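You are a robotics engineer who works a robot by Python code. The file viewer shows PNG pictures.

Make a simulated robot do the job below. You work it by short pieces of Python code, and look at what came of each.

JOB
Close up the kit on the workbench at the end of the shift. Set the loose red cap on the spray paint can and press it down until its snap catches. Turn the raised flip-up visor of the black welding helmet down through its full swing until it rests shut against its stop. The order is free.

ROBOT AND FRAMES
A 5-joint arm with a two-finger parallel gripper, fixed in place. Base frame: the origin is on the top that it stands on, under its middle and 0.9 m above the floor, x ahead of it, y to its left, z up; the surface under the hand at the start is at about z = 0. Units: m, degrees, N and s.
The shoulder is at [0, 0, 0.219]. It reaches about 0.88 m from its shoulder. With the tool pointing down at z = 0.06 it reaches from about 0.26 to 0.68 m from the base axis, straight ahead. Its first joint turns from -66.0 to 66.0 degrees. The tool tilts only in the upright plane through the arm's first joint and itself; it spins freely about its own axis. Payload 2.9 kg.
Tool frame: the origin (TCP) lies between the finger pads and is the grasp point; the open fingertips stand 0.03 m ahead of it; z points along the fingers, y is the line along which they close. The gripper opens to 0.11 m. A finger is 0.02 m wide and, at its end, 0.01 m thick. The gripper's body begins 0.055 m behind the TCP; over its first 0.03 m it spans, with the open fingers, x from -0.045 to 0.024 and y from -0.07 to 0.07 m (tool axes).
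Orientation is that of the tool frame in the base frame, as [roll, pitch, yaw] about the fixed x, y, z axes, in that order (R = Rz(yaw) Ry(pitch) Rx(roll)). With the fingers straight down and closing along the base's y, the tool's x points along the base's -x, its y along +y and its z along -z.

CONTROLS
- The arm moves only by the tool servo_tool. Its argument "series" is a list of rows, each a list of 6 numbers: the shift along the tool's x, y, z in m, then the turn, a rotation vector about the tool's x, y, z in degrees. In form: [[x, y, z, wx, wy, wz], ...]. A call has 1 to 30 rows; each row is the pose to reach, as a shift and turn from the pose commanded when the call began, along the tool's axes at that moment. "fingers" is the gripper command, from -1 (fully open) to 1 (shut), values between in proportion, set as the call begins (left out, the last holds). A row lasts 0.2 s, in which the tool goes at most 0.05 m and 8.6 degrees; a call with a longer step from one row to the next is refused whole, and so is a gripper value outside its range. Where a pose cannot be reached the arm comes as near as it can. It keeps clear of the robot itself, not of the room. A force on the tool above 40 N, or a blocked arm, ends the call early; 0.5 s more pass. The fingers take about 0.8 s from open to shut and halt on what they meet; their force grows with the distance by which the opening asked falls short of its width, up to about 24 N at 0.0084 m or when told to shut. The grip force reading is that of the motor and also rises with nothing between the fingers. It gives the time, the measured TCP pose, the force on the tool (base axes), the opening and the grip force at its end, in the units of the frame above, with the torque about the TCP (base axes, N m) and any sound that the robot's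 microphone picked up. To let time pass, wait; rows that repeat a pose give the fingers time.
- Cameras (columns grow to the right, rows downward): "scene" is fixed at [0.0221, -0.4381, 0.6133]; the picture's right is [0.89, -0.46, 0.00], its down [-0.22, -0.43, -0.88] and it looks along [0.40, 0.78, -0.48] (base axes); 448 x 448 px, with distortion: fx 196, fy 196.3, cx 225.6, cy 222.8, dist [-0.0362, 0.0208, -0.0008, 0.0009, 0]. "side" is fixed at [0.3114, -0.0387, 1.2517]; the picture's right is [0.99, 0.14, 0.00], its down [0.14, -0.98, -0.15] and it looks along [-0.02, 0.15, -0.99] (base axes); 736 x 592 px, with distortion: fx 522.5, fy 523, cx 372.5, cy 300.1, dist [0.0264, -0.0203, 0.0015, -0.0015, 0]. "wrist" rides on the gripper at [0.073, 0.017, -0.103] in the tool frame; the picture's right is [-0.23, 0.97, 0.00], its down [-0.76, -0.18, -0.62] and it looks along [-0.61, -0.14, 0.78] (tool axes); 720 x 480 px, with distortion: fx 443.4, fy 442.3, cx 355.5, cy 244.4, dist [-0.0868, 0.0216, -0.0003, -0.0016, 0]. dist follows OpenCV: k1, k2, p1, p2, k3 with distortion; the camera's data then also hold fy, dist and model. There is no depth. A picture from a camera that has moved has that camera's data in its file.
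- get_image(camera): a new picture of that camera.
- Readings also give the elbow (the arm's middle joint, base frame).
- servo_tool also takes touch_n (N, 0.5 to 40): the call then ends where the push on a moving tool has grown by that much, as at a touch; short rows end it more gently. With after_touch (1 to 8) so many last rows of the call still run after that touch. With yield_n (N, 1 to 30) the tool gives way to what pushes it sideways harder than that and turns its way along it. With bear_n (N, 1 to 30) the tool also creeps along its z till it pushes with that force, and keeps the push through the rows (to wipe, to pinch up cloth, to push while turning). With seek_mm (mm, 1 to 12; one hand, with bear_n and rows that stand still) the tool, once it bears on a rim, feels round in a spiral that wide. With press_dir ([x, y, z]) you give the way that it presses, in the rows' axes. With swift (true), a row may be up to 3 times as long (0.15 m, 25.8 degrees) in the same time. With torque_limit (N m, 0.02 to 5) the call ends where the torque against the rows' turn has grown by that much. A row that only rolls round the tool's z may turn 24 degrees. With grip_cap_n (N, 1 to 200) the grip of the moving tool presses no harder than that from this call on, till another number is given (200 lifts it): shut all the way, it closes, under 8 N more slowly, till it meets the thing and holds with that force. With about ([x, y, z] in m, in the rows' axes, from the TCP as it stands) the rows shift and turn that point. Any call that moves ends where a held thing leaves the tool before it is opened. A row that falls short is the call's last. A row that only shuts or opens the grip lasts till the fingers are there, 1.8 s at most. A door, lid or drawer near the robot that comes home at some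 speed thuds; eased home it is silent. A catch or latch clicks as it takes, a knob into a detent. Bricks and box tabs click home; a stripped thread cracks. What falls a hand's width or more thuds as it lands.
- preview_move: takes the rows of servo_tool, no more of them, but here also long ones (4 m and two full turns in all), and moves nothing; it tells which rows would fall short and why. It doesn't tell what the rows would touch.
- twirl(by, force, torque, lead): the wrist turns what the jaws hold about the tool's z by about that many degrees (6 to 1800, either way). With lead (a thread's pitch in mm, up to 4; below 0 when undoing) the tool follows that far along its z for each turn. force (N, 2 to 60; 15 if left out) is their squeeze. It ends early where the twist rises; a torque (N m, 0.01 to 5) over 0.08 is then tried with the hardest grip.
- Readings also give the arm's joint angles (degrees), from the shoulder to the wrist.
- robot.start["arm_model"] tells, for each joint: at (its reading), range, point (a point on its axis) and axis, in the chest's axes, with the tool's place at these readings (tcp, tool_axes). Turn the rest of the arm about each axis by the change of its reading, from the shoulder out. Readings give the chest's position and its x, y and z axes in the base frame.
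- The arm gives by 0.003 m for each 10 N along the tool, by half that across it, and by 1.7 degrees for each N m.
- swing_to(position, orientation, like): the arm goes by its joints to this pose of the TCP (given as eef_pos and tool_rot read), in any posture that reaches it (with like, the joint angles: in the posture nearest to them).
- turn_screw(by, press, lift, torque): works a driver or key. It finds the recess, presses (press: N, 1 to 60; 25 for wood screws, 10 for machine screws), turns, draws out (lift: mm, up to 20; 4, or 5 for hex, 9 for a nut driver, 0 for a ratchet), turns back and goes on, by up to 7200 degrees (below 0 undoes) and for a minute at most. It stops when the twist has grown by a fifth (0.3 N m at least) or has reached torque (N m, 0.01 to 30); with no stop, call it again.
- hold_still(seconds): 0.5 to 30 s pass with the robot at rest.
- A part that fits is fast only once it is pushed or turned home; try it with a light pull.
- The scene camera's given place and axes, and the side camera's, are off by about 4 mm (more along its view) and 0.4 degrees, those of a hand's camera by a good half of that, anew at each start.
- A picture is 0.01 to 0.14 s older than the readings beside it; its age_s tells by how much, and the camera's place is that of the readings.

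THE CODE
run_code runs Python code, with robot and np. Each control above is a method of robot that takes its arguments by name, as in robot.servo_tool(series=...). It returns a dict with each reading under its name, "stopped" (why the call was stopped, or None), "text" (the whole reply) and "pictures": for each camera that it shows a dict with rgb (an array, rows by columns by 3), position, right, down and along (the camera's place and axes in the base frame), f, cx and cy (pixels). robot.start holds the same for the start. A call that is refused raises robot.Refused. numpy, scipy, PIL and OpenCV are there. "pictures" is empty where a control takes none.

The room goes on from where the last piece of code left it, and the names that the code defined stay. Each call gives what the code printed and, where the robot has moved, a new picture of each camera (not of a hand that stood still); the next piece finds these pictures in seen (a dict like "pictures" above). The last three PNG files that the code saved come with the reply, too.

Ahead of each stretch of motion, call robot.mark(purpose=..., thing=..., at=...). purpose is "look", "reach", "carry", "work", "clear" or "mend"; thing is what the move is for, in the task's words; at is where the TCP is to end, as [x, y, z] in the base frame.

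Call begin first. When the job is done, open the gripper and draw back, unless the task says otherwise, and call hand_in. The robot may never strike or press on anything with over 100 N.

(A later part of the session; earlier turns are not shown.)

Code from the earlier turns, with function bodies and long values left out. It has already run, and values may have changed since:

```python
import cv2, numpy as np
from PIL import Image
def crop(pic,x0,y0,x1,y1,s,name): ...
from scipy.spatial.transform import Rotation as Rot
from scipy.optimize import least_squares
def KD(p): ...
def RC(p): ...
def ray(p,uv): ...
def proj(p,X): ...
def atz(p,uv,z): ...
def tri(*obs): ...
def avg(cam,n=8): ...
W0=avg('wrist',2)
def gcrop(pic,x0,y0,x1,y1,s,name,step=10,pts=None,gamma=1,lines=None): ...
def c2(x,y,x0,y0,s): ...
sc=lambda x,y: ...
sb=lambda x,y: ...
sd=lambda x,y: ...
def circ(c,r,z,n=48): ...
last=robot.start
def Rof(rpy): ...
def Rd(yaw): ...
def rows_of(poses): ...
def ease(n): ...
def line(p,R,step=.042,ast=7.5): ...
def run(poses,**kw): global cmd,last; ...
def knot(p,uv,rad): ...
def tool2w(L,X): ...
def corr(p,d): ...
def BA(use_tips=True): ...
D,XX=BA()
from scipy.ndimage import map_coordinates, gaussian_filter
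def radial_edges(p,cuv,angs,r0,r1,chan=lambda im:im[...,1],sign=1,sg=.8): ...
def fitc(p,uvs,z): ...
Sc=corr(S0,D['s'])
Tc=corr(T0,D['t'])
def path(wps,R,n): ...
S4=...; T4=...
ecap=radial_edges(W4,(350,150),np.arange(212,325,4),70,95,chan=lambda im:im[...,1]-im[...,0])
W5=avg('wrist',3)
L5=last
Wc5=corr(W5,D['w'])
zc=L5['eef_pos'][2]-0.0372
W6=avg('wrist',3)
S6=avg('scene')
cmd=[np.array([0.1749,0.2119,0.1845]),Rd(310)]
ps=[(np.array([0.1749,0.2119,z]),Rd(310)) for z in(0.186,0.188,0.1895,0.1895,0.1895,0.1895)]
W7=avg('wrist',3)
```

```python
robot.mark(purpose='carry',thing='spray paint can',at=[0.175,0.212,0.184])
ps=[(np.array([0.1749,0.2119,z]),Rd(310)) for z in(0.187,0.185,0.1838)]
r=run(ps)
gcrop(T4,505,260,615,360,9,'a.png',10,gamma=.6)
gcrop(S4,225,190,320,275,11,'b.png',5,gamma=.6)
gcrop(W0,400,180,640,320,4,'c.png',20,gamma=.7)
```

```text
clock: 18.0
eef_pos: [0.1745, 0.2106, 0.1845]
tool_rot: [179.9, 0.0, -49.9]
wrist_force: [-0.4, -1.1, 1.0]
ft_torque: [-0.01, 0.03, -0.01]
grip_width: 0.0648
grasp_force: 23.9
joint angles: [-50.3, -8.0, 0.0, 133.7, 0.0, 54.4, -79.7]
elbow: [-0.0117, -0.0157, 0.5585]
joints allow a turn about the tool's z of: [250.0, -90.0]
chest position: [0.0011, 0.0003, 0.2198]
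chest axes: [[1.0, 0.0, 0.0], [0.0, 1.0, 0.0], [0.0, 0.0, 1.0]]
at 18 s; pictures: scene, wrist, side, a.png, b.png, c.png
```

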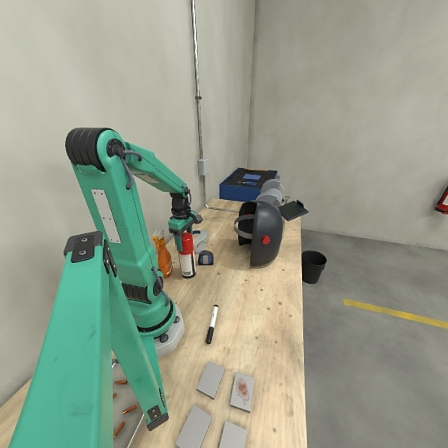

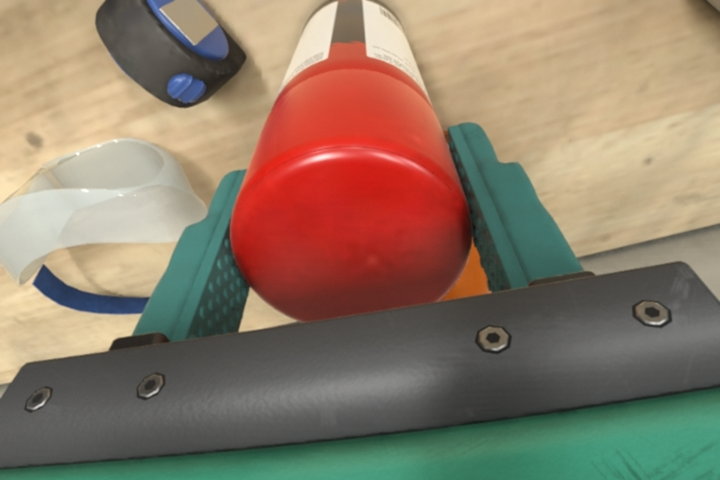

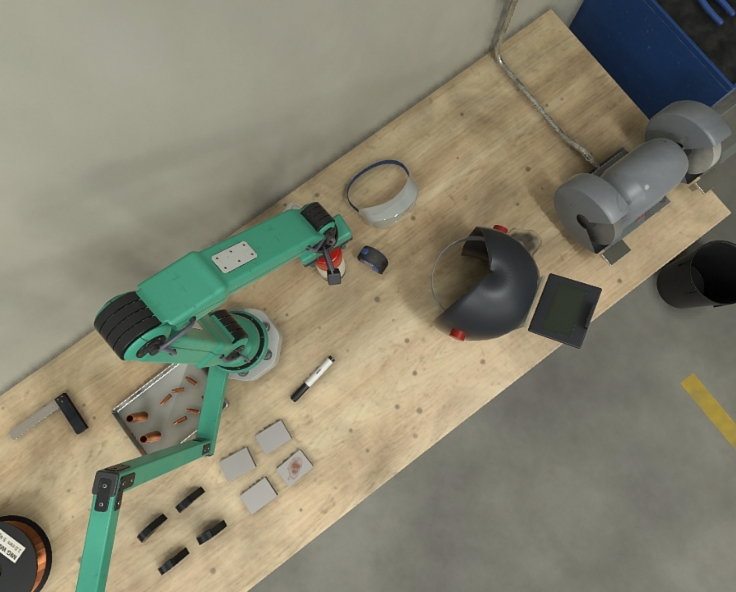

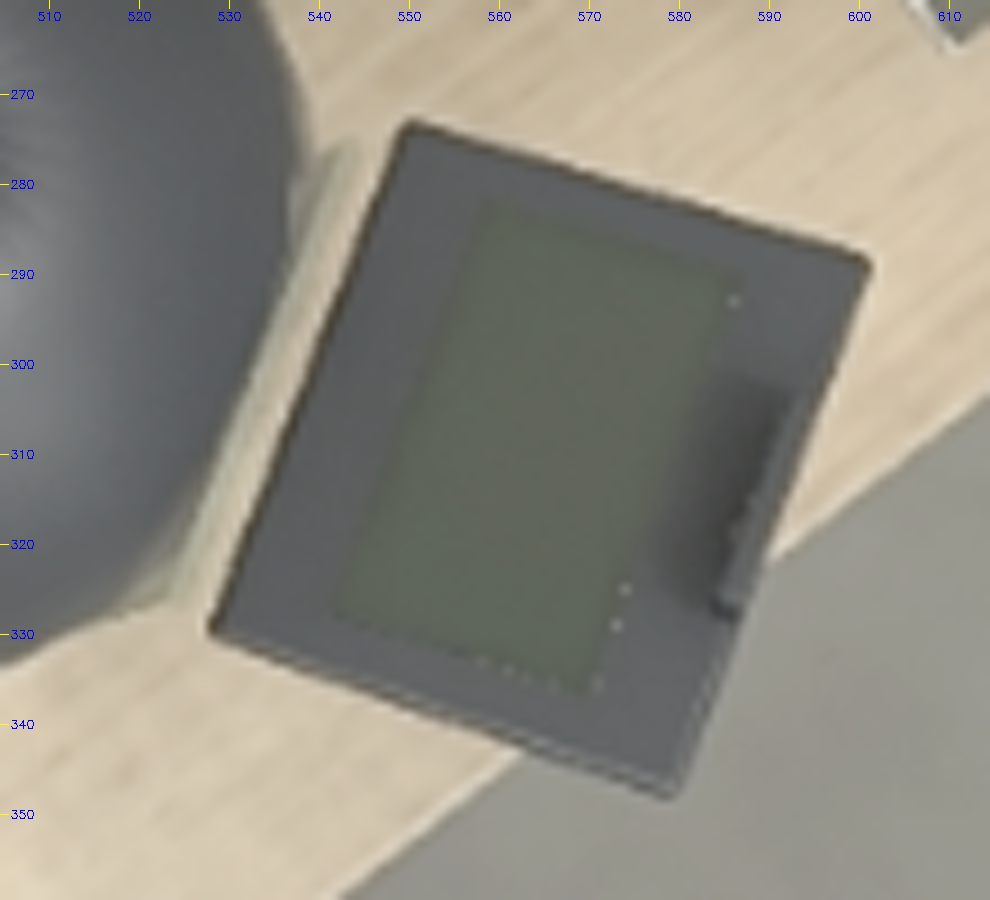

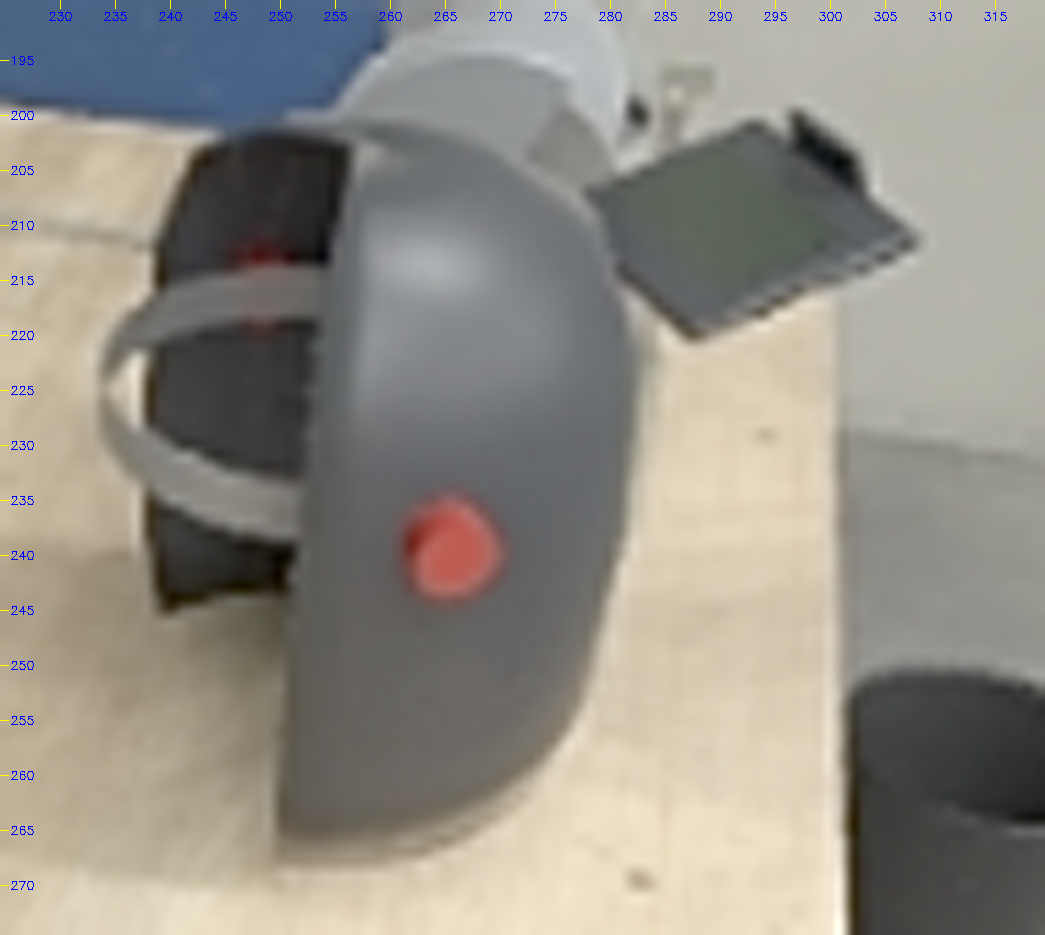

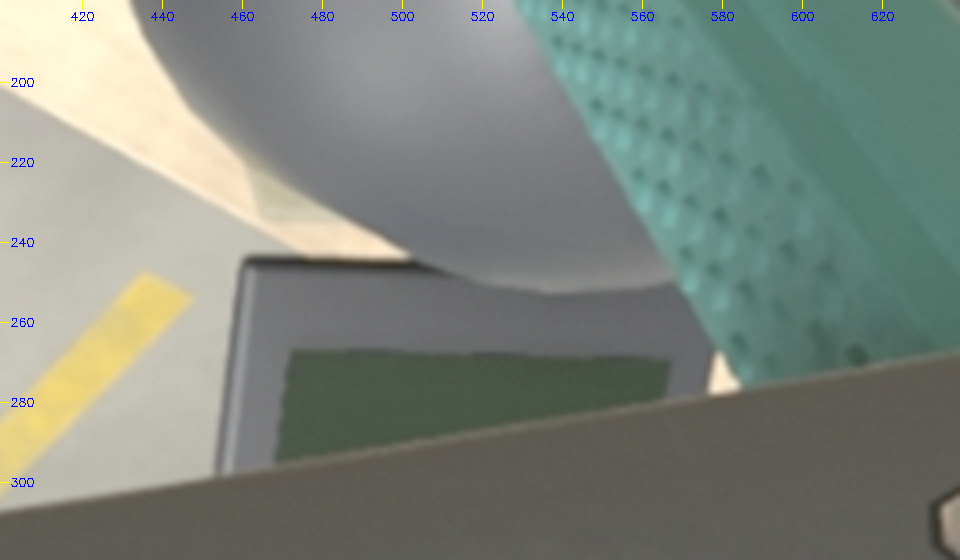

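```python
Wc0=corr(W0,D['w'])
def vis(q,a,b,n=0,al=None):
    H=q[:3];ps_=q[3];al=q[4] if al is None else al
    e=np.array([np.cos(ps_),np.sin(ps_),0]);h=np.array([-e[1],e[0],0]);Z=np.array([0,0,1.])
    return H+a*(e*np.cos(al)+Z*np.sin(al))+b*h+n*(-e*np.sin(al)+Z*np.cos(al))
vo=[(Tc,0,-1,(527.5,330.2)),(Tc,0,1,(549.3,272.5)),(Tc,1,1,(601.7,288.2)),(Tc,1,-1,(579.7,348.5)),
    (Sc,0,-1,(287.8,220.3)),(Sc,1,-1,(308.3,211.2)),(Sc,1,1,(293.5,200.7)),(Wc0,0,-1,(460,244.3))]
def f(q): return np.concatenate([proj(p,vis(q,a*q[5],b*q[6]/2))[0]-uv for p,a,b,uv in vo])
s=least_squares(f,[.62,.16,.215,-.27,.33,.1,.125]);V=s.x;print(V,np.degrees(V[3:5]),s.fun.round(1))
print('window near corner',tri((Tc,(523.5,326)),(Wc0,(465,234.5))))
print('helmet crown',tri((Sc,(256.5,203)),(Tc,(491.3,271.2))))
print('knob near',tri((Sc,(266,239.7)),(Tc,(455.5,338)),(Wc0,(404,108))))
e=np.array([np.cos(V[3]),np.sin(V[3]),0]);h=np.array([-e[1],e[0],0]);Z=np.array([0,0,1.]);H=V[:3]
def loc(X): return np.array([(X-H)@e,(X-H)@h,X[2]])
print(loc(tri((Tc,(523.5,326)),(Wc0,(465,234.5)))[0]),loc(tri((Sc,(256.5,203)),(Tc,(491.3,271.2)))[0]),loc(tri((Sc,(266,239.7)),(Tc,(455.5,338)),(Wc0,(404,108)))[0]))
print('tab',loc(tri((Sc,(296.7,199.3)),(Tc,(595.5,304.5)))[0]),loc(tri((Sc,(302.5,203.5)),(Tc,(586.5,328)))[0]))
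am=robot.start['arm_model'];pt=np.array(am['point'])
l1=np.linalg.norm(pt[3]);l2=np.linalg.norm(pt[5]-pt[3]);print(l1,l2)
def arm(p,R):
    w=np.array(p)-R.apply([0,0,.201]); r=np.hypot(w[0],w[1]); z=w[2]-.219; d=np.hypot(r,z)
    if d>l1+l2: return d,None,w
    a=np.arctan2(z,r)+np.arccos((l1*l1+d*d-l2*l2)/(2*l1*d)); u=w[:2]/r
    return d,np.r_[u*l1*np.cos(a),.219+l1*np.sin(a)],w
for b in(-.045,-.03,0):
  for a_,z in((.05,.27),(.045,.22),(.03,.205),(.015,.2),(.015,.19)):
    p=H+a_*e+b*h;p[2]=z;print(b,a_,p,arm(p,Rd(180)))
```

```text
[ 0.6191  0.1612  0.2149 -0.2563  0.3197  0.1015  0.1269] [-14.683   18.3202] [ 0.1  0.   0.1  0.1 -0.1 -0.   0.1 -0.2 -0.5 -0.1  0.2  0.2  0.1 -0.2
 -0.1 -0. ]
window near corner (array([0.5953, 0.107 , 0.2108]), [0.0007, 0.0007])
helmet crown (array([0.5046, 0.1947, 0.2777]), [0.0019, 0.0019])
knob near (array([0.4694, 0.0684, 0.1735]), [0.0001, 0.0005, 0.0005])
[-0.0093 -0.0585  0.2108] [-0.1192  0.0034  0.2777] [-0.1212 -0.1278  0.1735]
tab [0.0866 0.0223 0.2701] [ 0.0863 -0.0265  0.2696]
0.3412362964281496 0.3412352414390987
-0.045 0.05 [0.656 0.105 0.27 ] (np.float64(0.7105624638450339), None, array([0.656, 0.105, 0.471]))
-0.045 0.045 [0.6512 0.1063 0.22  ] (np.float64(0.6900320931935532), None, array([0.6512, 0.1063, 0.421 ]))
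-0.045 0.03 [0.6367 0.1101 0.205 ] (np.float64(0.6726404042813152), array([0.3025, 0.0523, 0.3679]), array([0.6367, 0.1101, 0.406 ]))
-0.045 0.015 [0.6222 0.1139 0.2   ] (np.float64(0.658168623763231), array([0.2865, 0.0525, 0.3967]), array([0.6222, 0.1139, 0.401 ]))
-0.045 0.015 [0.6222 0.1139 0.19  ] (np.float64(0.6554738265608975), array([0.2866, 0.0525, 0.3967]), array([0.6222, 0.1139, 0.391 ]))
-0.03 0.05 [0.6598 0.1195 0.27  ] (np.float64(0.7163523427101322), None, array([0.6598, 0.1195, 0.471 ]))
-0.03 0.045 [0.655  0.1208 0.22  ] (np.float64(0.6959927826621811), None, array([0.655 , 0.1208, 0.421 ]))
-0.03 0.03 [0.6405 0.1246 0.205 ] (np.float64(0.6787538415011002), array([0.3106, 0.0604, 0.3467]), array([0.6405, 0.1246, 0.406 ]))
-0.03 0.015 [0.626  0.1284 0.2   ] (np.float64(0.6644152325068676), array([0.2921, 0.0599, 0.385 ]), array([0.626 , 0.1284, 0.401 ]))
-0.03 0.015 [0.626  0.1284 0.19  ] (np.float64(0.6617458735701758), array([0.2917, 0.0599, 0.3856]), array([0.626 , 0.1284, 0.391 ]))
0 0.05 [0.6674 0.1486 0.27  ] (np.float64(0.7287208015885326), None, array([0.6674, 0.1486, 0.471 ]))
0 0.045 [0.6626 0.1498 0.22  ] (np.float64(0.7087166438566156), None, array([0.6626, 0.1498, 0.421 ]))
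0 0.03 [0.6481 0.1536 0.205 ] (np.float64(0.6917948432259664), None, array([0.6481, 0.1536, 0.406 ]))
0 0.015 [0.6336 0.1574 0.2   ] (np.float64(0.6777321955969732), array([0.3063, 0.0761, 0.3487]), array([0.6336, 0.1574, 0.401 ]))
0 0.015 [0.6336 0.1574 0.19  ] (np.float64(0.6751154930444819), array([0.3044, 0.0756, 0.3533]), array([0.6336, 0.1574, 0.391 ]))
at 18 s; pictures: none, as the robot has not moved
```

```python
C=H-0.123*e;C[2]=0
# helmet outline (scene camera, front/top side) -> largest circle per height inside it
sil=np.array([c2(x,y,225,190,11) for x,y in[(160,605),(143,400),(155,260),(190,155),(250,130),(350,136),(420,145),(480,158),(540,186),(590,225),(620,280),(638,345),(636,450),(620,560),(585,700),(500,800),(280,835)]],np.float32)
prof=[]
for z in np.arange(.18,.305,.005):
    best=0
    for rr in np.arange(.01,.135,.001):
        uv=proj(Sc,circ(C,rr,z,72)); a=np.linspace(0,2*np.pi,72); m=np.cos(a-V[3])>-0.1
        if all(cv2.pointPolygonTest(sil,(float(u),float(v)),True)>-.2 for u,v in uv[m]): best=rr
    prof.append((z,best))
prof=np.array(prof);print(prof.T)
def Rt(p,yaw,t):
    ph=np.arctan2(p[1],p[0]); return Rot.from_rotvec(-np.radians(t)*np.array([-np.sin(ph),np.cos(ph),0]))*Rd(yaw)
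YAW=330
corners=np.array([[sx*.01,sy*.009,.0295] for sx in(-1,1) for sy in(-1,1)])
def vpose(al,rho=.06,gap=0,b=-.043):
    t=np.interp(al,[-100,-90,-60,-30,18,40],[-4,-2,5,11,15,15]); al=np.radians(al)
    Pc=vis(V,rho,b,.0035+gap,al); n=-e*np.sin(al)+Z*np.cos(al); p=Pc.copy()
    for i in range(4):
        R=Rt(p,YAW,t); cs=R.apply(corners); w=np.exp(-(cs@n-(cs@n).min())/.003); off=(cs*w[:,None]).sum(0)/w.sum()
        p=Pc-off; p+=n*((off@n)-(cs@n).min())
    return p,R
box=np.array([[x,y,z] for x in np.linspace(-.045,.024,8) for y in np.linspace(-.07,.07,15) for z in(-.055,-.07,-.085)])
hs=np.concatenate([circ(C,r_,z,120) for z,r_ in prof if r_>0])
from scipy.spatial import cKDTree
kt=cKDTree(hs)
for al in(18,0,-30,-60,-80,-90,-95):
    p,R=vpose(al); print(al,p,loc(p),'reach',round(arm(p,R)[0],3),'body clear',kt.query(p+R.apply(box))[0].min().round(3))
gcrop(W0,390,0,720,300,3,'a.png',20,lines=[proj(Wc0,circ(C,r_,z)) for z,r_ in prof[::3] if r_>0])
gcrop(T4,420,210,610,360,5,'b.png',20,lines=[proj(Tc,circ(C,r_,z)) for z,r_ in prof[::3] if r_>0])
```

```text
[[0.18  0.185 0.19  0.195 0.2   0.205 0.21  0.215 0.22  0.225 0.23  0.235
  0.24  0.245 0.25  0.255 0.26  0.265 0.27  0.275 0.28  0.285 0.29  0.295
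  0.3  ]
 [0.123 0.123 0.122 0.121 0.121 0.12  0.118 0.116 0.114 0.112 0.11  0.106
  0.103 0.096 0.084 0.073 0.061 0.049 0.037 0.025 0.013 0.    0.    0.
  0.   ]]
18 [0.6527 0.1078 0.2662] [ 0.0461 -0.0432  0.2662] reach 0.656 body clear 0.067
0 [0.6658 0.1039 0.2502] [ 0.0597 -0.0437  0.2502] reach 0.667 body clear 0.062
-30 [0.6659 0.1048 0.2199] [ 0.0596 -0.0427  0.2199] reach 0.666 body clear 0.041
-60 [0.6498 0.1107 0.1955] [ 0.0425 -0.0411  0.1955] reach 0.666 body clear 0.02
-80 [0.6338 0.116  0.1862] [ 0.0257 -0.04    0.1862] reach 0.665 body clear 0.006
-90 [0.625  0.1189 0.184 ] [ 0.0164 -0.0395  0.184 ] reach 0.664 body clear 0.001
-95 [0.6204 0.1203 0.1836] [ 0.0117 -0.0392  0.1836] reach 0.663 body clear 0.002
at 18 s; pictures: a.png, b.png
```

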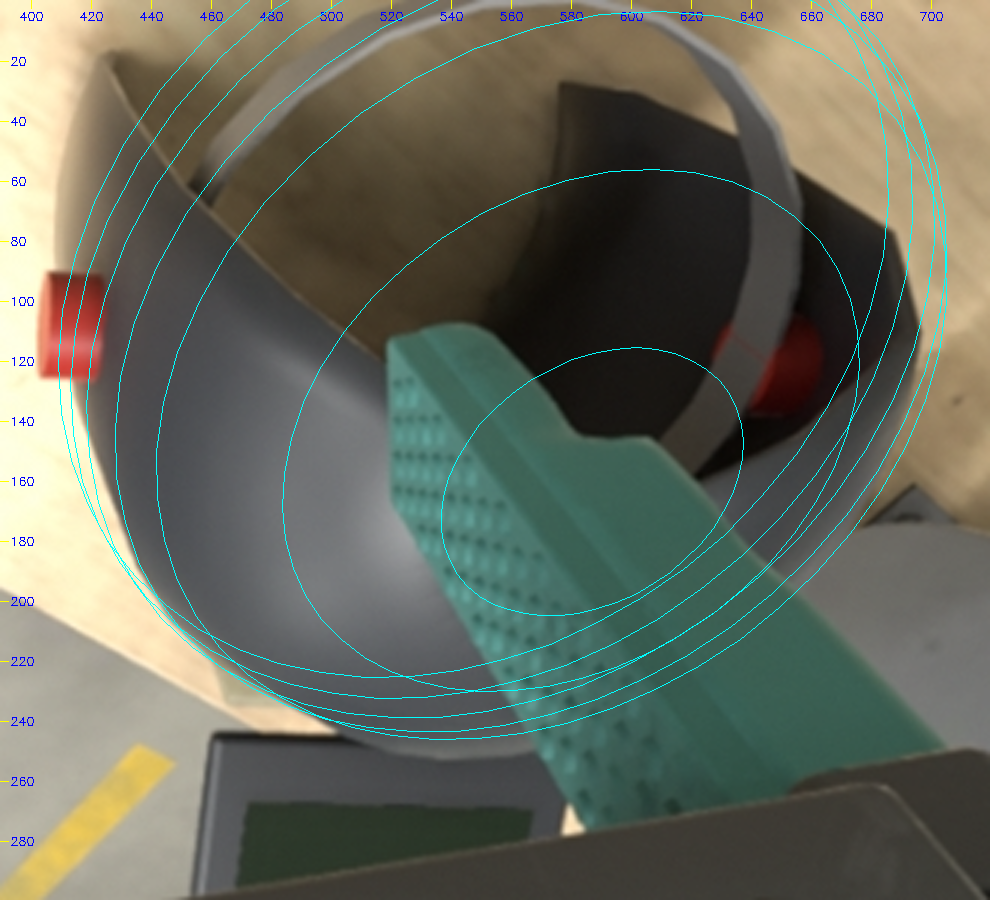

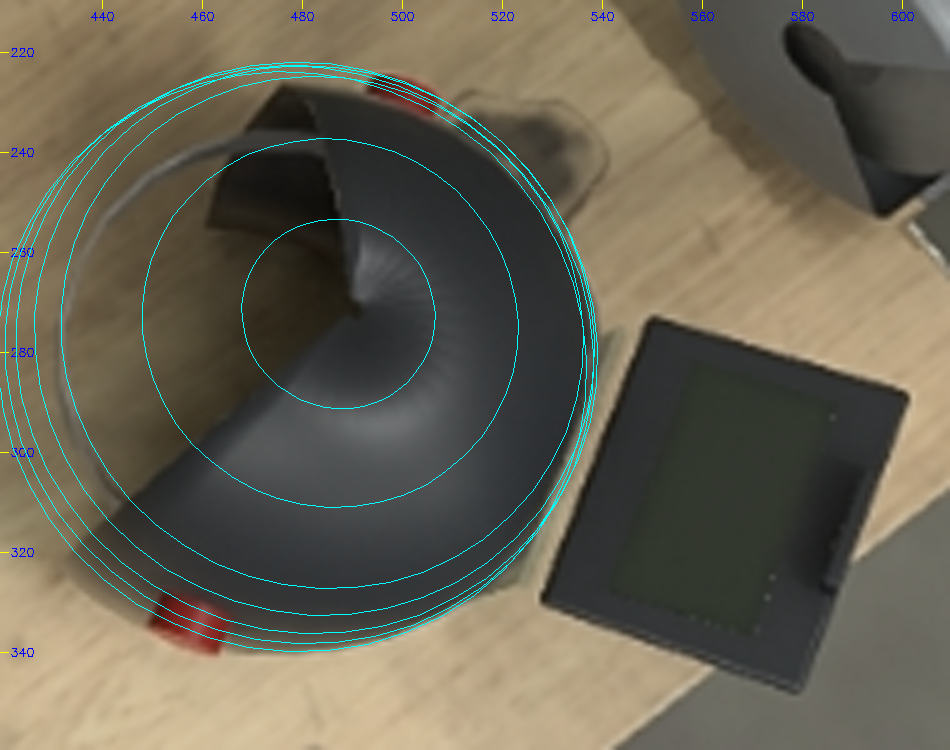

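```python
def vp(al,gap=0): return vpose(al,rho=np.interp(al,[-80,0],[.043,.055]),gap=gap,b=-.046)
for al in(18,0,-30,-60,-80,-90,-95):
    p,R=vp(al); print(al,p,loc(p),'reach',round(arm(p,R)[0],3),'body clear',kt.query(p+R.apply(box))[0].min().round(3))
robot.mark(purpose='clear',thing='red cap',at=[0.175,0.212,0.26])
r=run([(cmd[0],cmd[1])],fingers=-0.6)
r=run(line([0.1755,0.2115,0.255],Rd(310),step=.03))
```

```text
18 [0.6474 0.1061 0.2646] [ 0.0414 -0.0462  0.2646] reach 0.65 body clear 0.065
0 [0.6602 0.1022 0.2502] [ 0.0547 -0.0467  0.2502] reach 0.661 body clear 0.06
-30 [0.6572 0.104  0.2246] [ 0.0514 -0.0457  0.2246] reach 0.659 body clear 0.04
-60 [0.6422 0.1096 0.2076] [ 0.0355 -0.0441  0.2076] reach 0.662 body clear 0.023
-80 [0.6302 0.1139 0.2029] [ 0.0228 -0.043   0.2029] reach 0.665 body clear 0.017
-90 [0.6242 0.116  0.201 ] [ 0.0164 -0.0425  0.201 ] reach 0.667 body clear 0.014
-95 [0.6211 0.1171 0.2006] [ 0.0131 -0.0422  0.2006] reach 0.668 body clear 0.013
clock: 18.7
eef_pos: [0.1746, 0.2107, 0.1845]
tool_rot: [179.9, 0.0, -49.9]
wrist_force: [0.9, -0.5, 0.4]
mean force: [-0.23, -0.37, -0.03]
ft_torque: [0.0, 0.02, -0.02]
grip_width: 0.0876
grasp_force: 0.0
joint angles: [-50.3, -8.0, 0.0, 133.7, 0.0, 54.4, -79.7]
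elbow: [-0.0117, -0.0157, 0.5585]
joints allow a turn about the tool's z of: [250.0, -90.0]
chest position: [0.0011, 0.0003, 0.2198]
chest axes: [[1.0, 0.0, 0.0], [0.0, 1.0, 0.0], [0.0, 0.0, 1.0]]
clock: 20.0
eef_pos: [0.1749, 0.2092, 0.2535]
tool_rot: [179.9, 0.0, -49.9]
wrist_force: [-0.1, -0.1, 0.3]
ft_torque: [-0.03, 0.01, -0.01]
grip_width: 0.0876
grasp_force: 0.0
joint angles: [-50.2, -13.7, 0.0, 125.8, 0.0, 68.0, -79.8]
elbow: [-0.0331, -0.0393, 0.555]
joints allow a turn about the tool's z of: [250.0, -90.0]
chest position: [0.0011, 0.0003, 0.2198]
chest axes: [[1.0, 0.0, 0.0], [0.0, 1.0, 0.0], [0.0, 0.0, 1.0]]
at 20 s; pictures: scene, wrist, side
```

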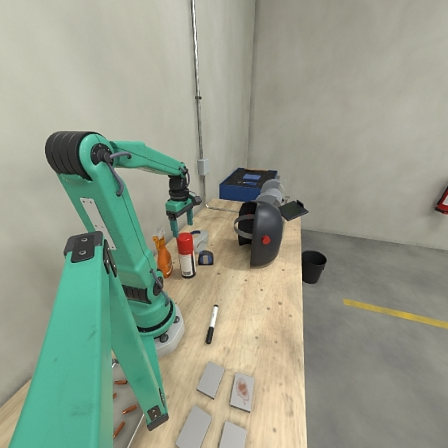

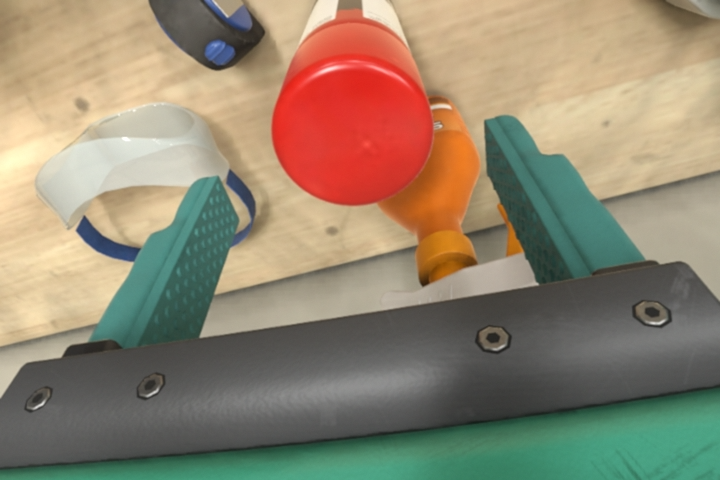

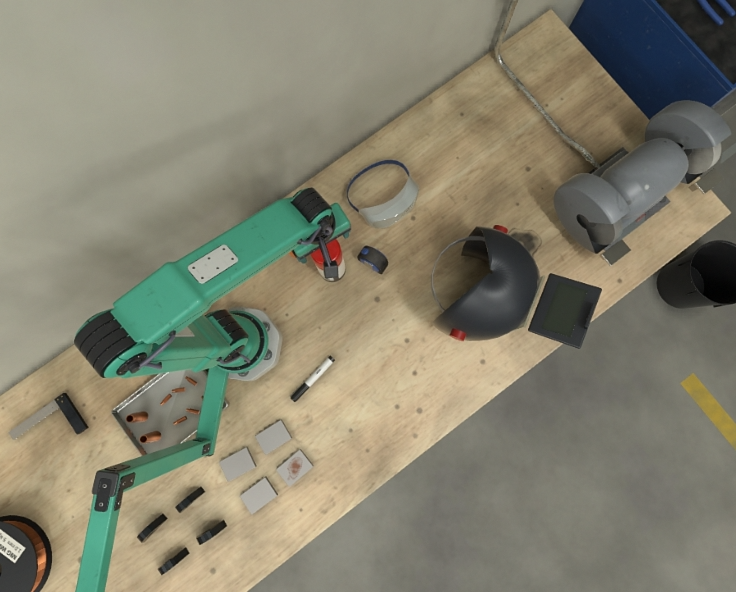

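```python
pe,Re=vp(18,gap=.016)
ps=path([(0.25,0.185,0.305),(0.40,0.135,0.345),(0.55,0.11,0.34),(0.625,0.107,0.31),pe],Re,18)
ss=ease(18)
ps=[(p,Rt(p,310+(YAW-310)*s,15*s)) for (p,_),s in zip(ps,ss)]
print([round(arm(*q)[0],3) for q in ps])
pv=robot.preview_move(series=rows_of(ps+[vp(a) for a in(18,0,-20,-40,-60,-80,-95)]))['text'];print(pv)
if 'every row' in pv:
    robot.mark(purpose='reach',thing='visor of the welding helmet',at=list(map(float,pe)))
    r=run(ps,fingers=1)
    W8=avg('wrist',3);S8=avg('scene');T8=avg('side');L8=last
    def vbox(al,n=0): return np.array([vis(V,a*V[5],b*V[6]/2,n,np.radians(al)) for a,b in((0,-1),(0,1),(1,1),(1,-1),(0,-1))])
    gcrop(W8,0,0,720,480,1.5,'a.png',40,gamma=.7,lines=[proj(corr(W8,D['w']),vbox(18.3))])
    gcrop(S8,235,150,330,270,8,'b.png',10,gamma=.7)
```

```text
[np.float64(0.369), np.float64(0.382), np.float64(0.401), np.float64(0.419), np.float64(0.437), np.float64(0.457), np.float64(0.477), np.float64(0.497), np.float64(0.516), np.float64(0.535), np.float64(0.556), np.float64(0.578), np.float64(0.599), np.float64(0.621), np.float64(0.64), np.float64(0.652), np.float64(0.653), np.float64(0.651)]
every row is in reach
clock: 24.0
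eef_pos: [0.6413, 0.1074, 0.279]
tool_rot: [-170.5, -11.4, -30.9]
wrist_force: [0.2, 0.4, 0.0]
ft_torque: [-0.03, 0.0, 0.02]
grip_width: 0.0004
grasp_force: 18.8
joint angles: [-9.5, 44.8, 0.0, 44.5, 0.0, 76.0, -140.6]
elbow: [0.2568, 0.0427, 0.439]
joints allow a turn about the tool's z of: [310.0, -30.0]
chest position: [0.0011, 0.0003, 0.2198]
chest axes: [[1.0, 0.0, 0.0], [0.0, 1.0, 0.0], [0.0, 0.0, 1.0]]
at 24 s; pictures: scene, wrist, side, a.png, b.png
```

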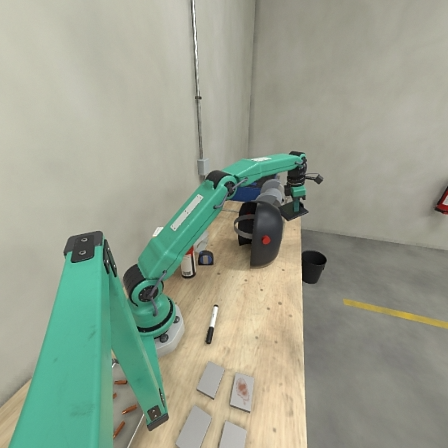

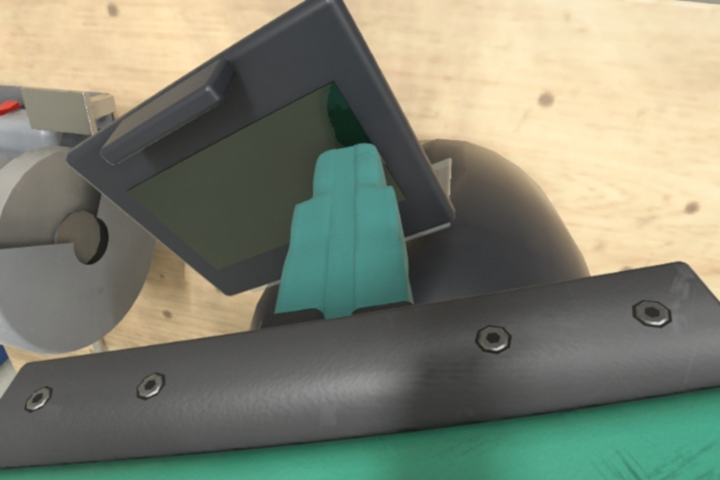

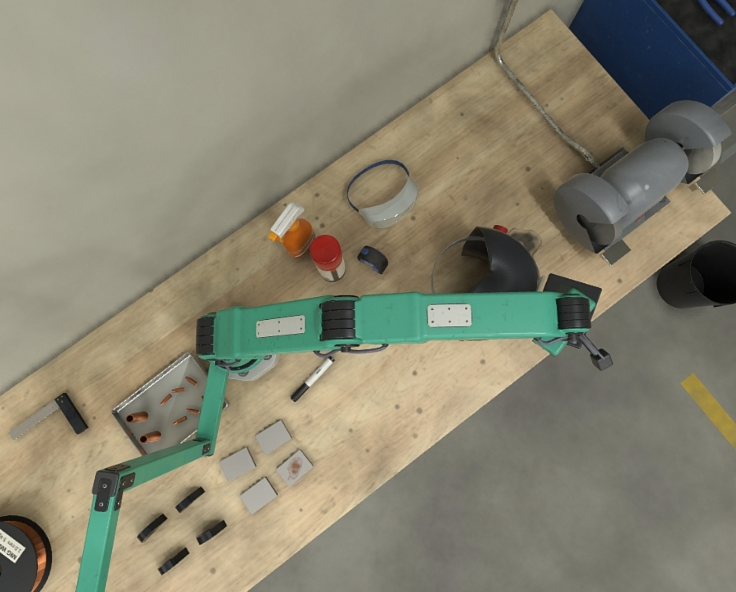

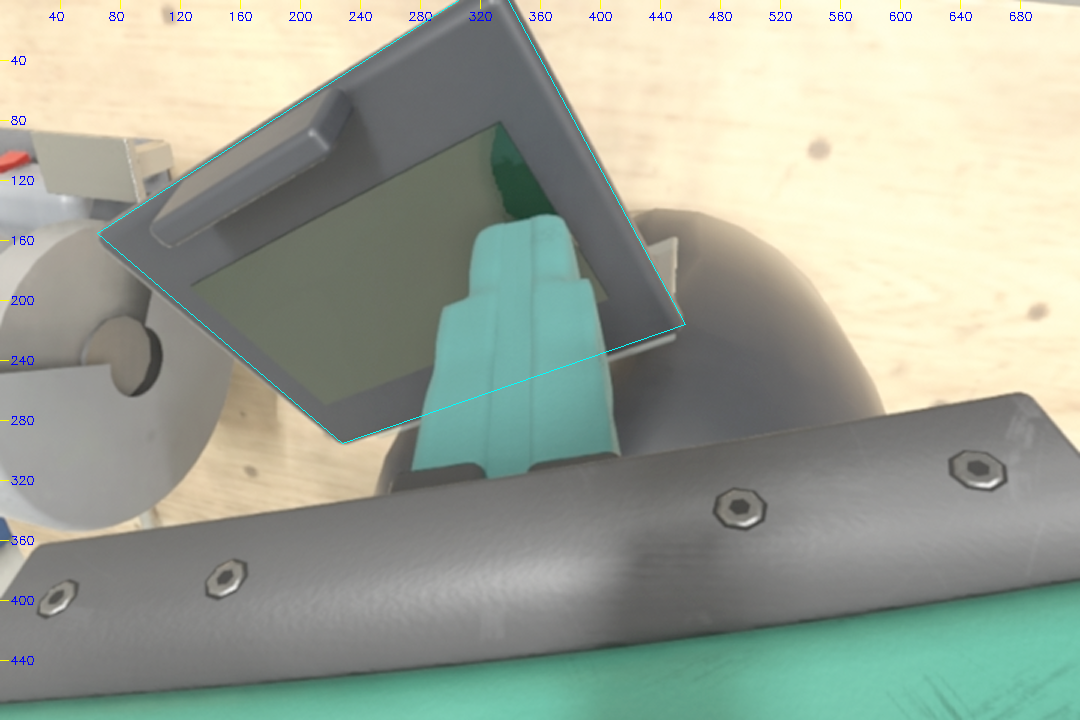

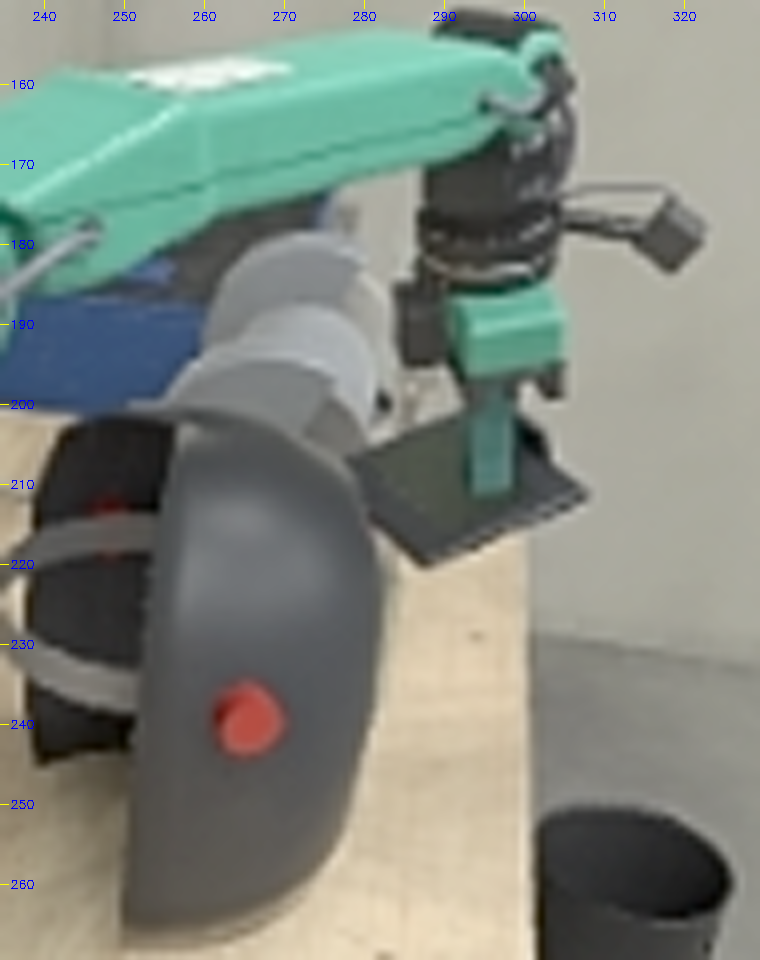

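```python
ps=[vp(18,.011),vp(18,.006),vp(18,.001)]+[vp(a) for a in np.arange(14,-61,-4.6)]
robot.mark(purpose='work',thing='visor of the welding helmet',at=list(map(float,vp(-90)[0])))
r=run(ps,touch_n=9)
W9=avg('wrist',3);S9=avg('scene');L9=last
print(loc(np.array(last['eef_pos'])))
gcrop(W9,0,0,720,480,1.5,'a.png',40,gamma=.7,lines=[proj(corr(W9,D['w']),vbox(-60))])
gcrop(S9,235,150,330,270,8,'b.png',10,gamma=.7,lines=[sil])
```

```text
clock: 28.7
eef_pos: [0.6434, 0.1097, 0.2076]
tool_rot: [-176.8, -3.9, -30.0]
wrist_force: [-0.8, -0.1, 0.4]
ft_torque: [0.01, -0.02, 0.0]
grip_width: 0.0004
grasp_force: 18.7
joint angles: [-9.5, 54.5, 0.0, 37.8, 0.0, 82.8, -140.6]
elbow: [0.2899, 0.0476, 0.3954]
joints allow a turn about the tool's z of: [310.0, -30.0]
chest position: [0.0011, 0.0003, 0.2198]
chest axes: [[1.0, 0.0, 0.0], [0.0, 1.0, 0.0], [0.0, 0.0, 1.0]]
[ 0.0366 -0.0437  0.2076]
at 29 s; pictures: scene, wrist, side, a.png, b.png
```

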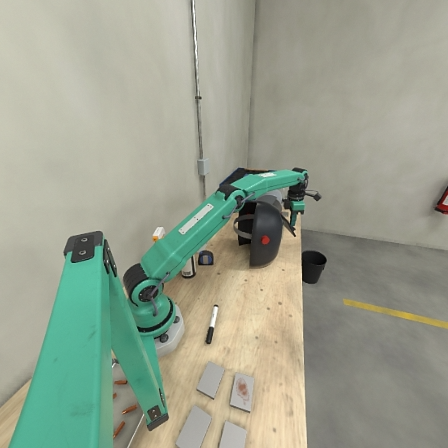

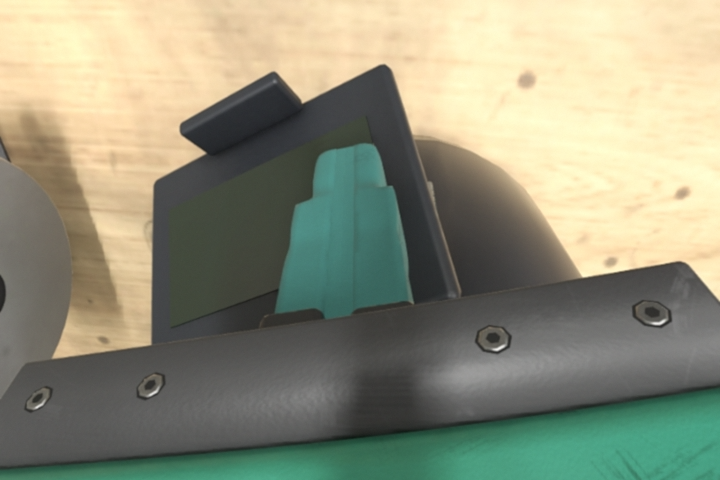

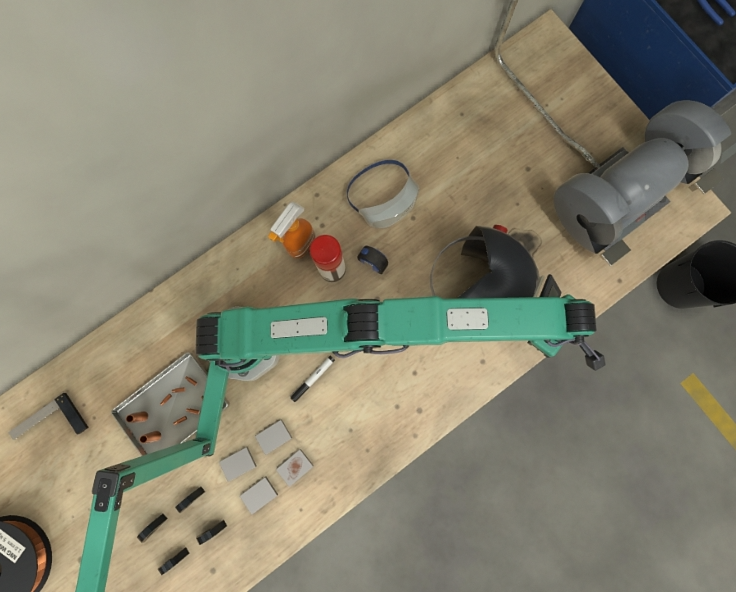

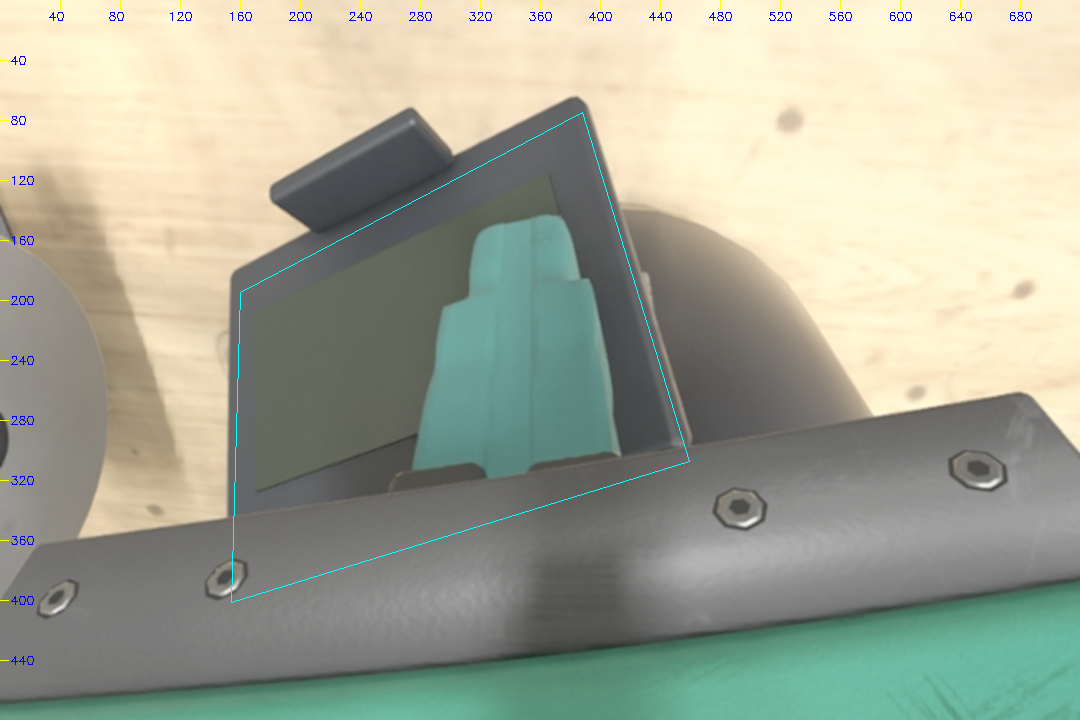

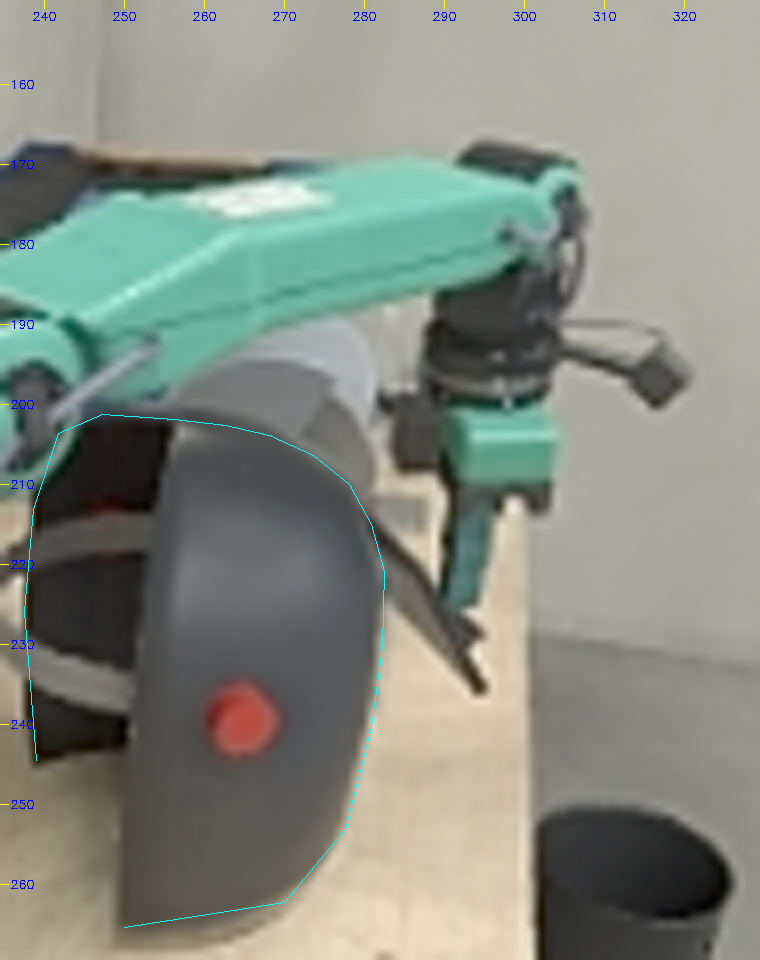

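```python
T9=avg('side')
def shift(A,B,x0,y0,x1,y1):
    a=A['rgb'][y0:y1,x0:x1].astype(np.float32).mean(2);g=B['rgb'].astype(float).mean(2)
    ys,xs=np.mgrid[y0:y1,x0:x1]
    def f(q): return (map_coordinates(g,[ys+q[1],xs+q[0]],order=1)*q[2]+q[3]-a).ravel()
    return least_squares(f,[-.3,.1,1,0],diff_step=None,loss='soft_l1',f_scale=5).x[:2].round(2)
print('scene knob',shift(S4,S9,258,232,272,247),'bottom corner',shift(S4,S9,245,256,262,270),'top',shift(S4,S9,250,203,261,213),'ref',shift(S4,S9,205,300,222,345))
print('side far knob',shift(T4,T9,490,222,512,240),'crown',shift(T4,T9,483,258,498,280),'far bottom',shift(T4,T9,456,245,475,262),'band',shift(T4,T9,427,245,455,285),'ref',shift(T4,T9,355,243,390,276))
a=np.concatenate([cv2.resize(p['rgb'][215:305,420:570],None,fx=6,fy=6,interpolation=cv2.INTER_CUBIC) for p in(T4,T9)],0);Image.fromarray((255*(a/255.)**.7).astype(np.uint8)).save('a.png')
a=np.concatenate([cv2.resize(p['rgb'][190:275,228:310],None,fx=8,fy=8,interpolation=cv2.INTER_CUBIC) for p in(S4,S9)],1);Image.fromarray((255*(a/255.)**.7).astype(np.uint8)).save('b.png')
Wc9=corr(W9,D['w'])
X1,er=tri((Wc9,(386.5,63)),(Sc,(295,235.8)));print(loc(X1),er)
X2,er=tri((Wc9,(153.5,181)),(Tc,(551,274)));print(loc(X2),er)
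```

```text
scene knob [-0.82  0.06] bottom corner [-0.56  0.01] top [-0.81  1.15] ref [ 0.01 -0.  ]
side far knob [-0.12 -0.19] crown [-0.71 -1.29] far bottom [-0.15 -0.5 ] band [-0.61  0.05] ref [-0.   0.1]
[ 0.0545 -0.0643  0.1273] [0.001, 0.001]
[0.0437 0.1142 0.0572] [0.0022, 0.0022]
at 29 s; pictures: a.png, b.png
```

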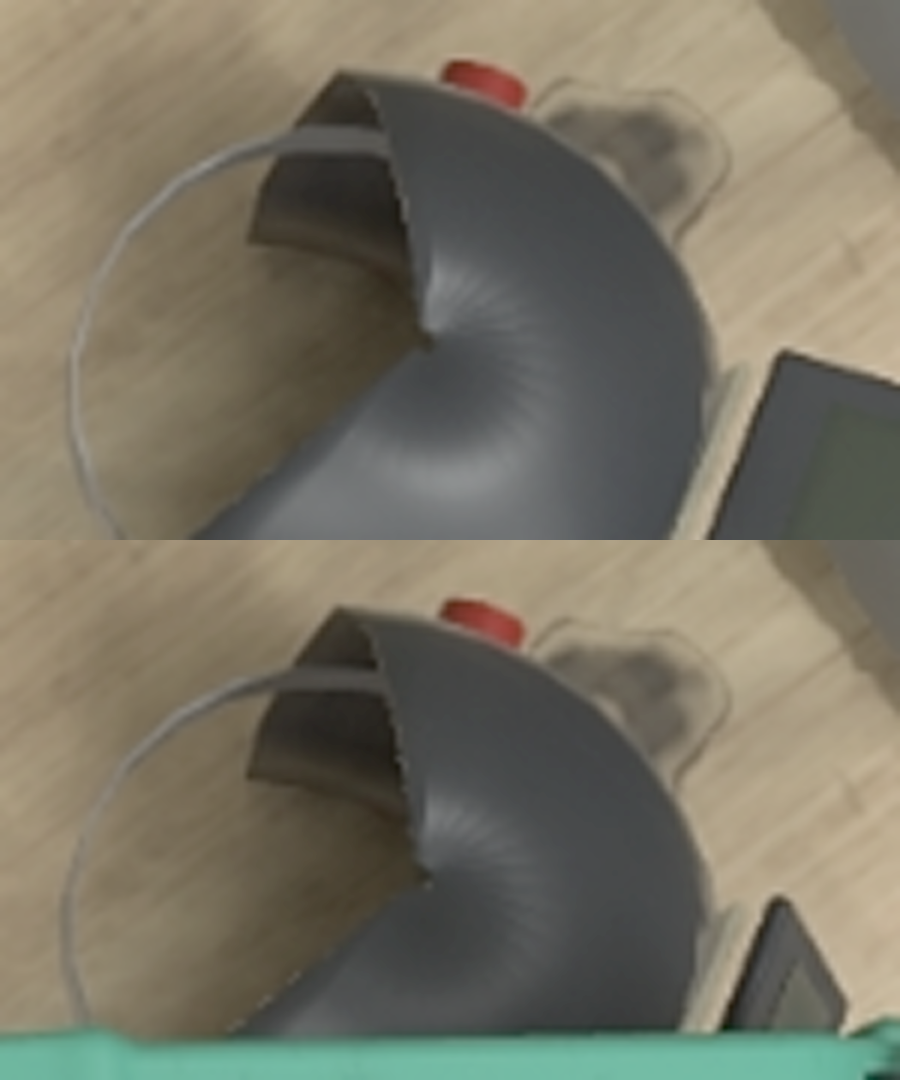

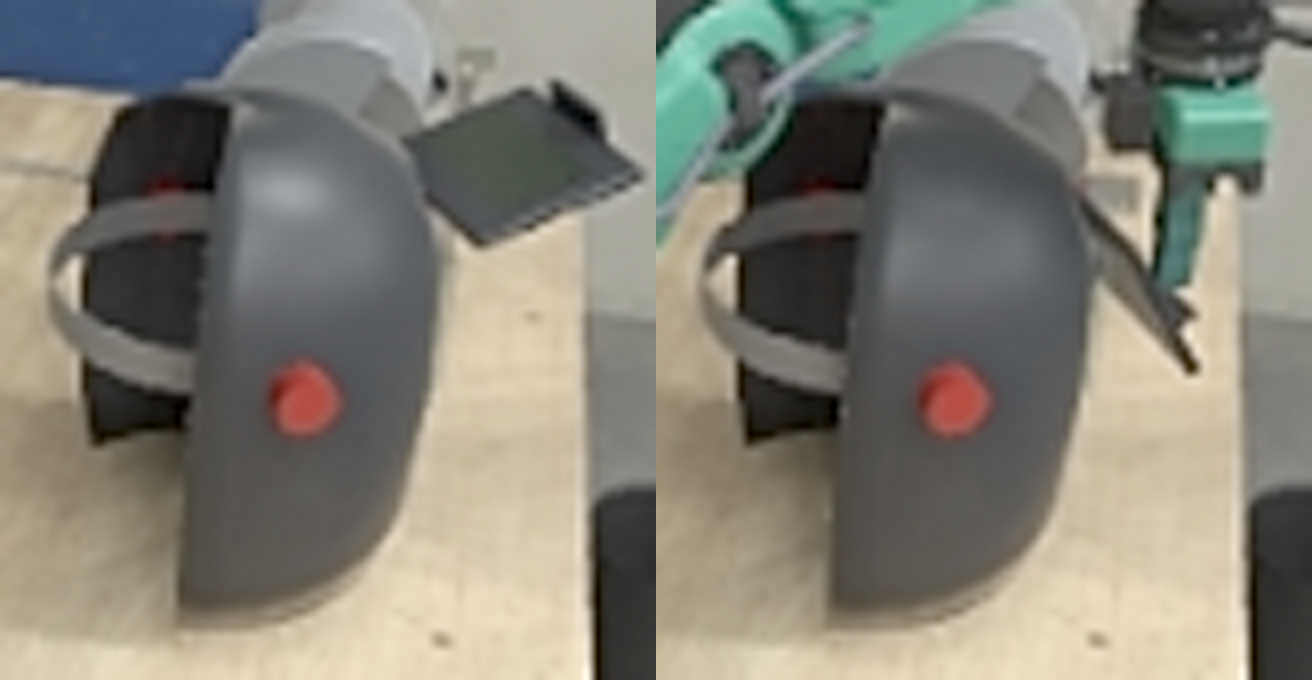

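```python
def boxlines(p,L,x0,x1,y0,y1,z0,z1):
    out=[]
    for z in(z0,z1): out.append(proj(p,tool2w(L,[[x0,y0,z],[x1,y0,z],[x1,y1,z],[x0,y1,z],[x0,y0,z]])))
    return out
gcrop(S9,270,180,325,240,16,'a.png',10,gamma=.7,lines=boxlines(Sc,L9,-.045,-.02,-.015,.015,-.067,-.1)+boxlines(Sc,L9,-.01,.01,-.01,.01,.03,-.055))
gcrop(S8,270,165,325,225,16,'b.png',10,gamma=.7,lines=boxlines(Sc,L8,-.045,-.02,-.015,.015,-.067,-.1)+boxlines(Sc,L8,-.01,.01,-.01,.01,.03,-.055))
mot=np.array([[x,y,z] for x in np.linspace(-.045,-.02,4) for y in np.linspace(-.025,.025,7) for z in(-.064,-.08)])
rail=np.array([[x,y,-.055] for x in np.linspace(-.022,.024,5) for y in np.linspace(-.07,.07,15)])
def vpose2(al,rho,b,t,gap=0):
    al=np.radians(al)
    Pc=vis(V,rho,b,.0035+gap,al); n=-e*np.sin(al)+Z*np.cos(al); p=Pc.copy()
    for i in range(4):
        R=Rt(p,YAW,t); cs=R.apply(corners); w=np.exp(-(cs@n-(cs@n).min())/.003); off=(cs*w[:,None]).sum(0)/w.sum()
        p=Pc-off; p+=n*((off@n)-(cs@n).min())
    return p,R
def vq(al): return vpose2(al,np.interp(al,[-90,-68,-59.6],[.061,.057,.046]),np.interp(al,[-70,-59.6],[-.032,-.046]),np.interp(al,[-100,-90,-68,-59.6],[-4,-2.5,4.5,5]))
for al in(-60,-64,-68,-75,-80,-90,-95):
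    p,R=vq(al); print(al,p,loc(p),'reach',round(arm(p,R)[0],3),'motor',kt.query(p+R.apply(mot))[0].min().round(3),'rail',kt.query(p+R.apply(rail))[0].min().round(3))
print(robot.preview_move(series=rows_of([vq(a) for a in range(-62,-97,-3)]))['text'])
```

```text
-60 [0.6426 0.11   0.2072] [ 0.0358 -0.0436  0.2072] reach 0.662 motor 0.03 rail 0.042
-64 [0.6437 0.1154 0.2006] [ 0.0355 -0.0381  0.2006] reach 0.663 motor 0.024 rail 0.036
-68 [0.6441 0.121  0.194 ] [ 0.0344 -0.0326  0.194 ] reach 0.663 motor 0.017 rail 0.031
-75 [0.64   0.1253 0.1897] [ 0.0294 -0.0295  0.1897] reach 0.667 motor 0.013 rail 0.025
-80 [0.6363 0.1267 0.187 ] [ 0.0254 -0.0291  0.187 ] reach 0.668 motor 0.011 rail 0.022
-90 [0.628  0.1296 0.1829] [ 0.0167 -0.0283  0.1829] reach 0.671 motor 0.005 rail 0.015
-95 [0.6232 0.1311 0.1826] [ 0.0117 -0.0281  0.1826] reach 0.669 motor 0.003 rail 0.012
every row is in reach
at 29 s; pictures: scene, wrist, side, a.png, b.png
```

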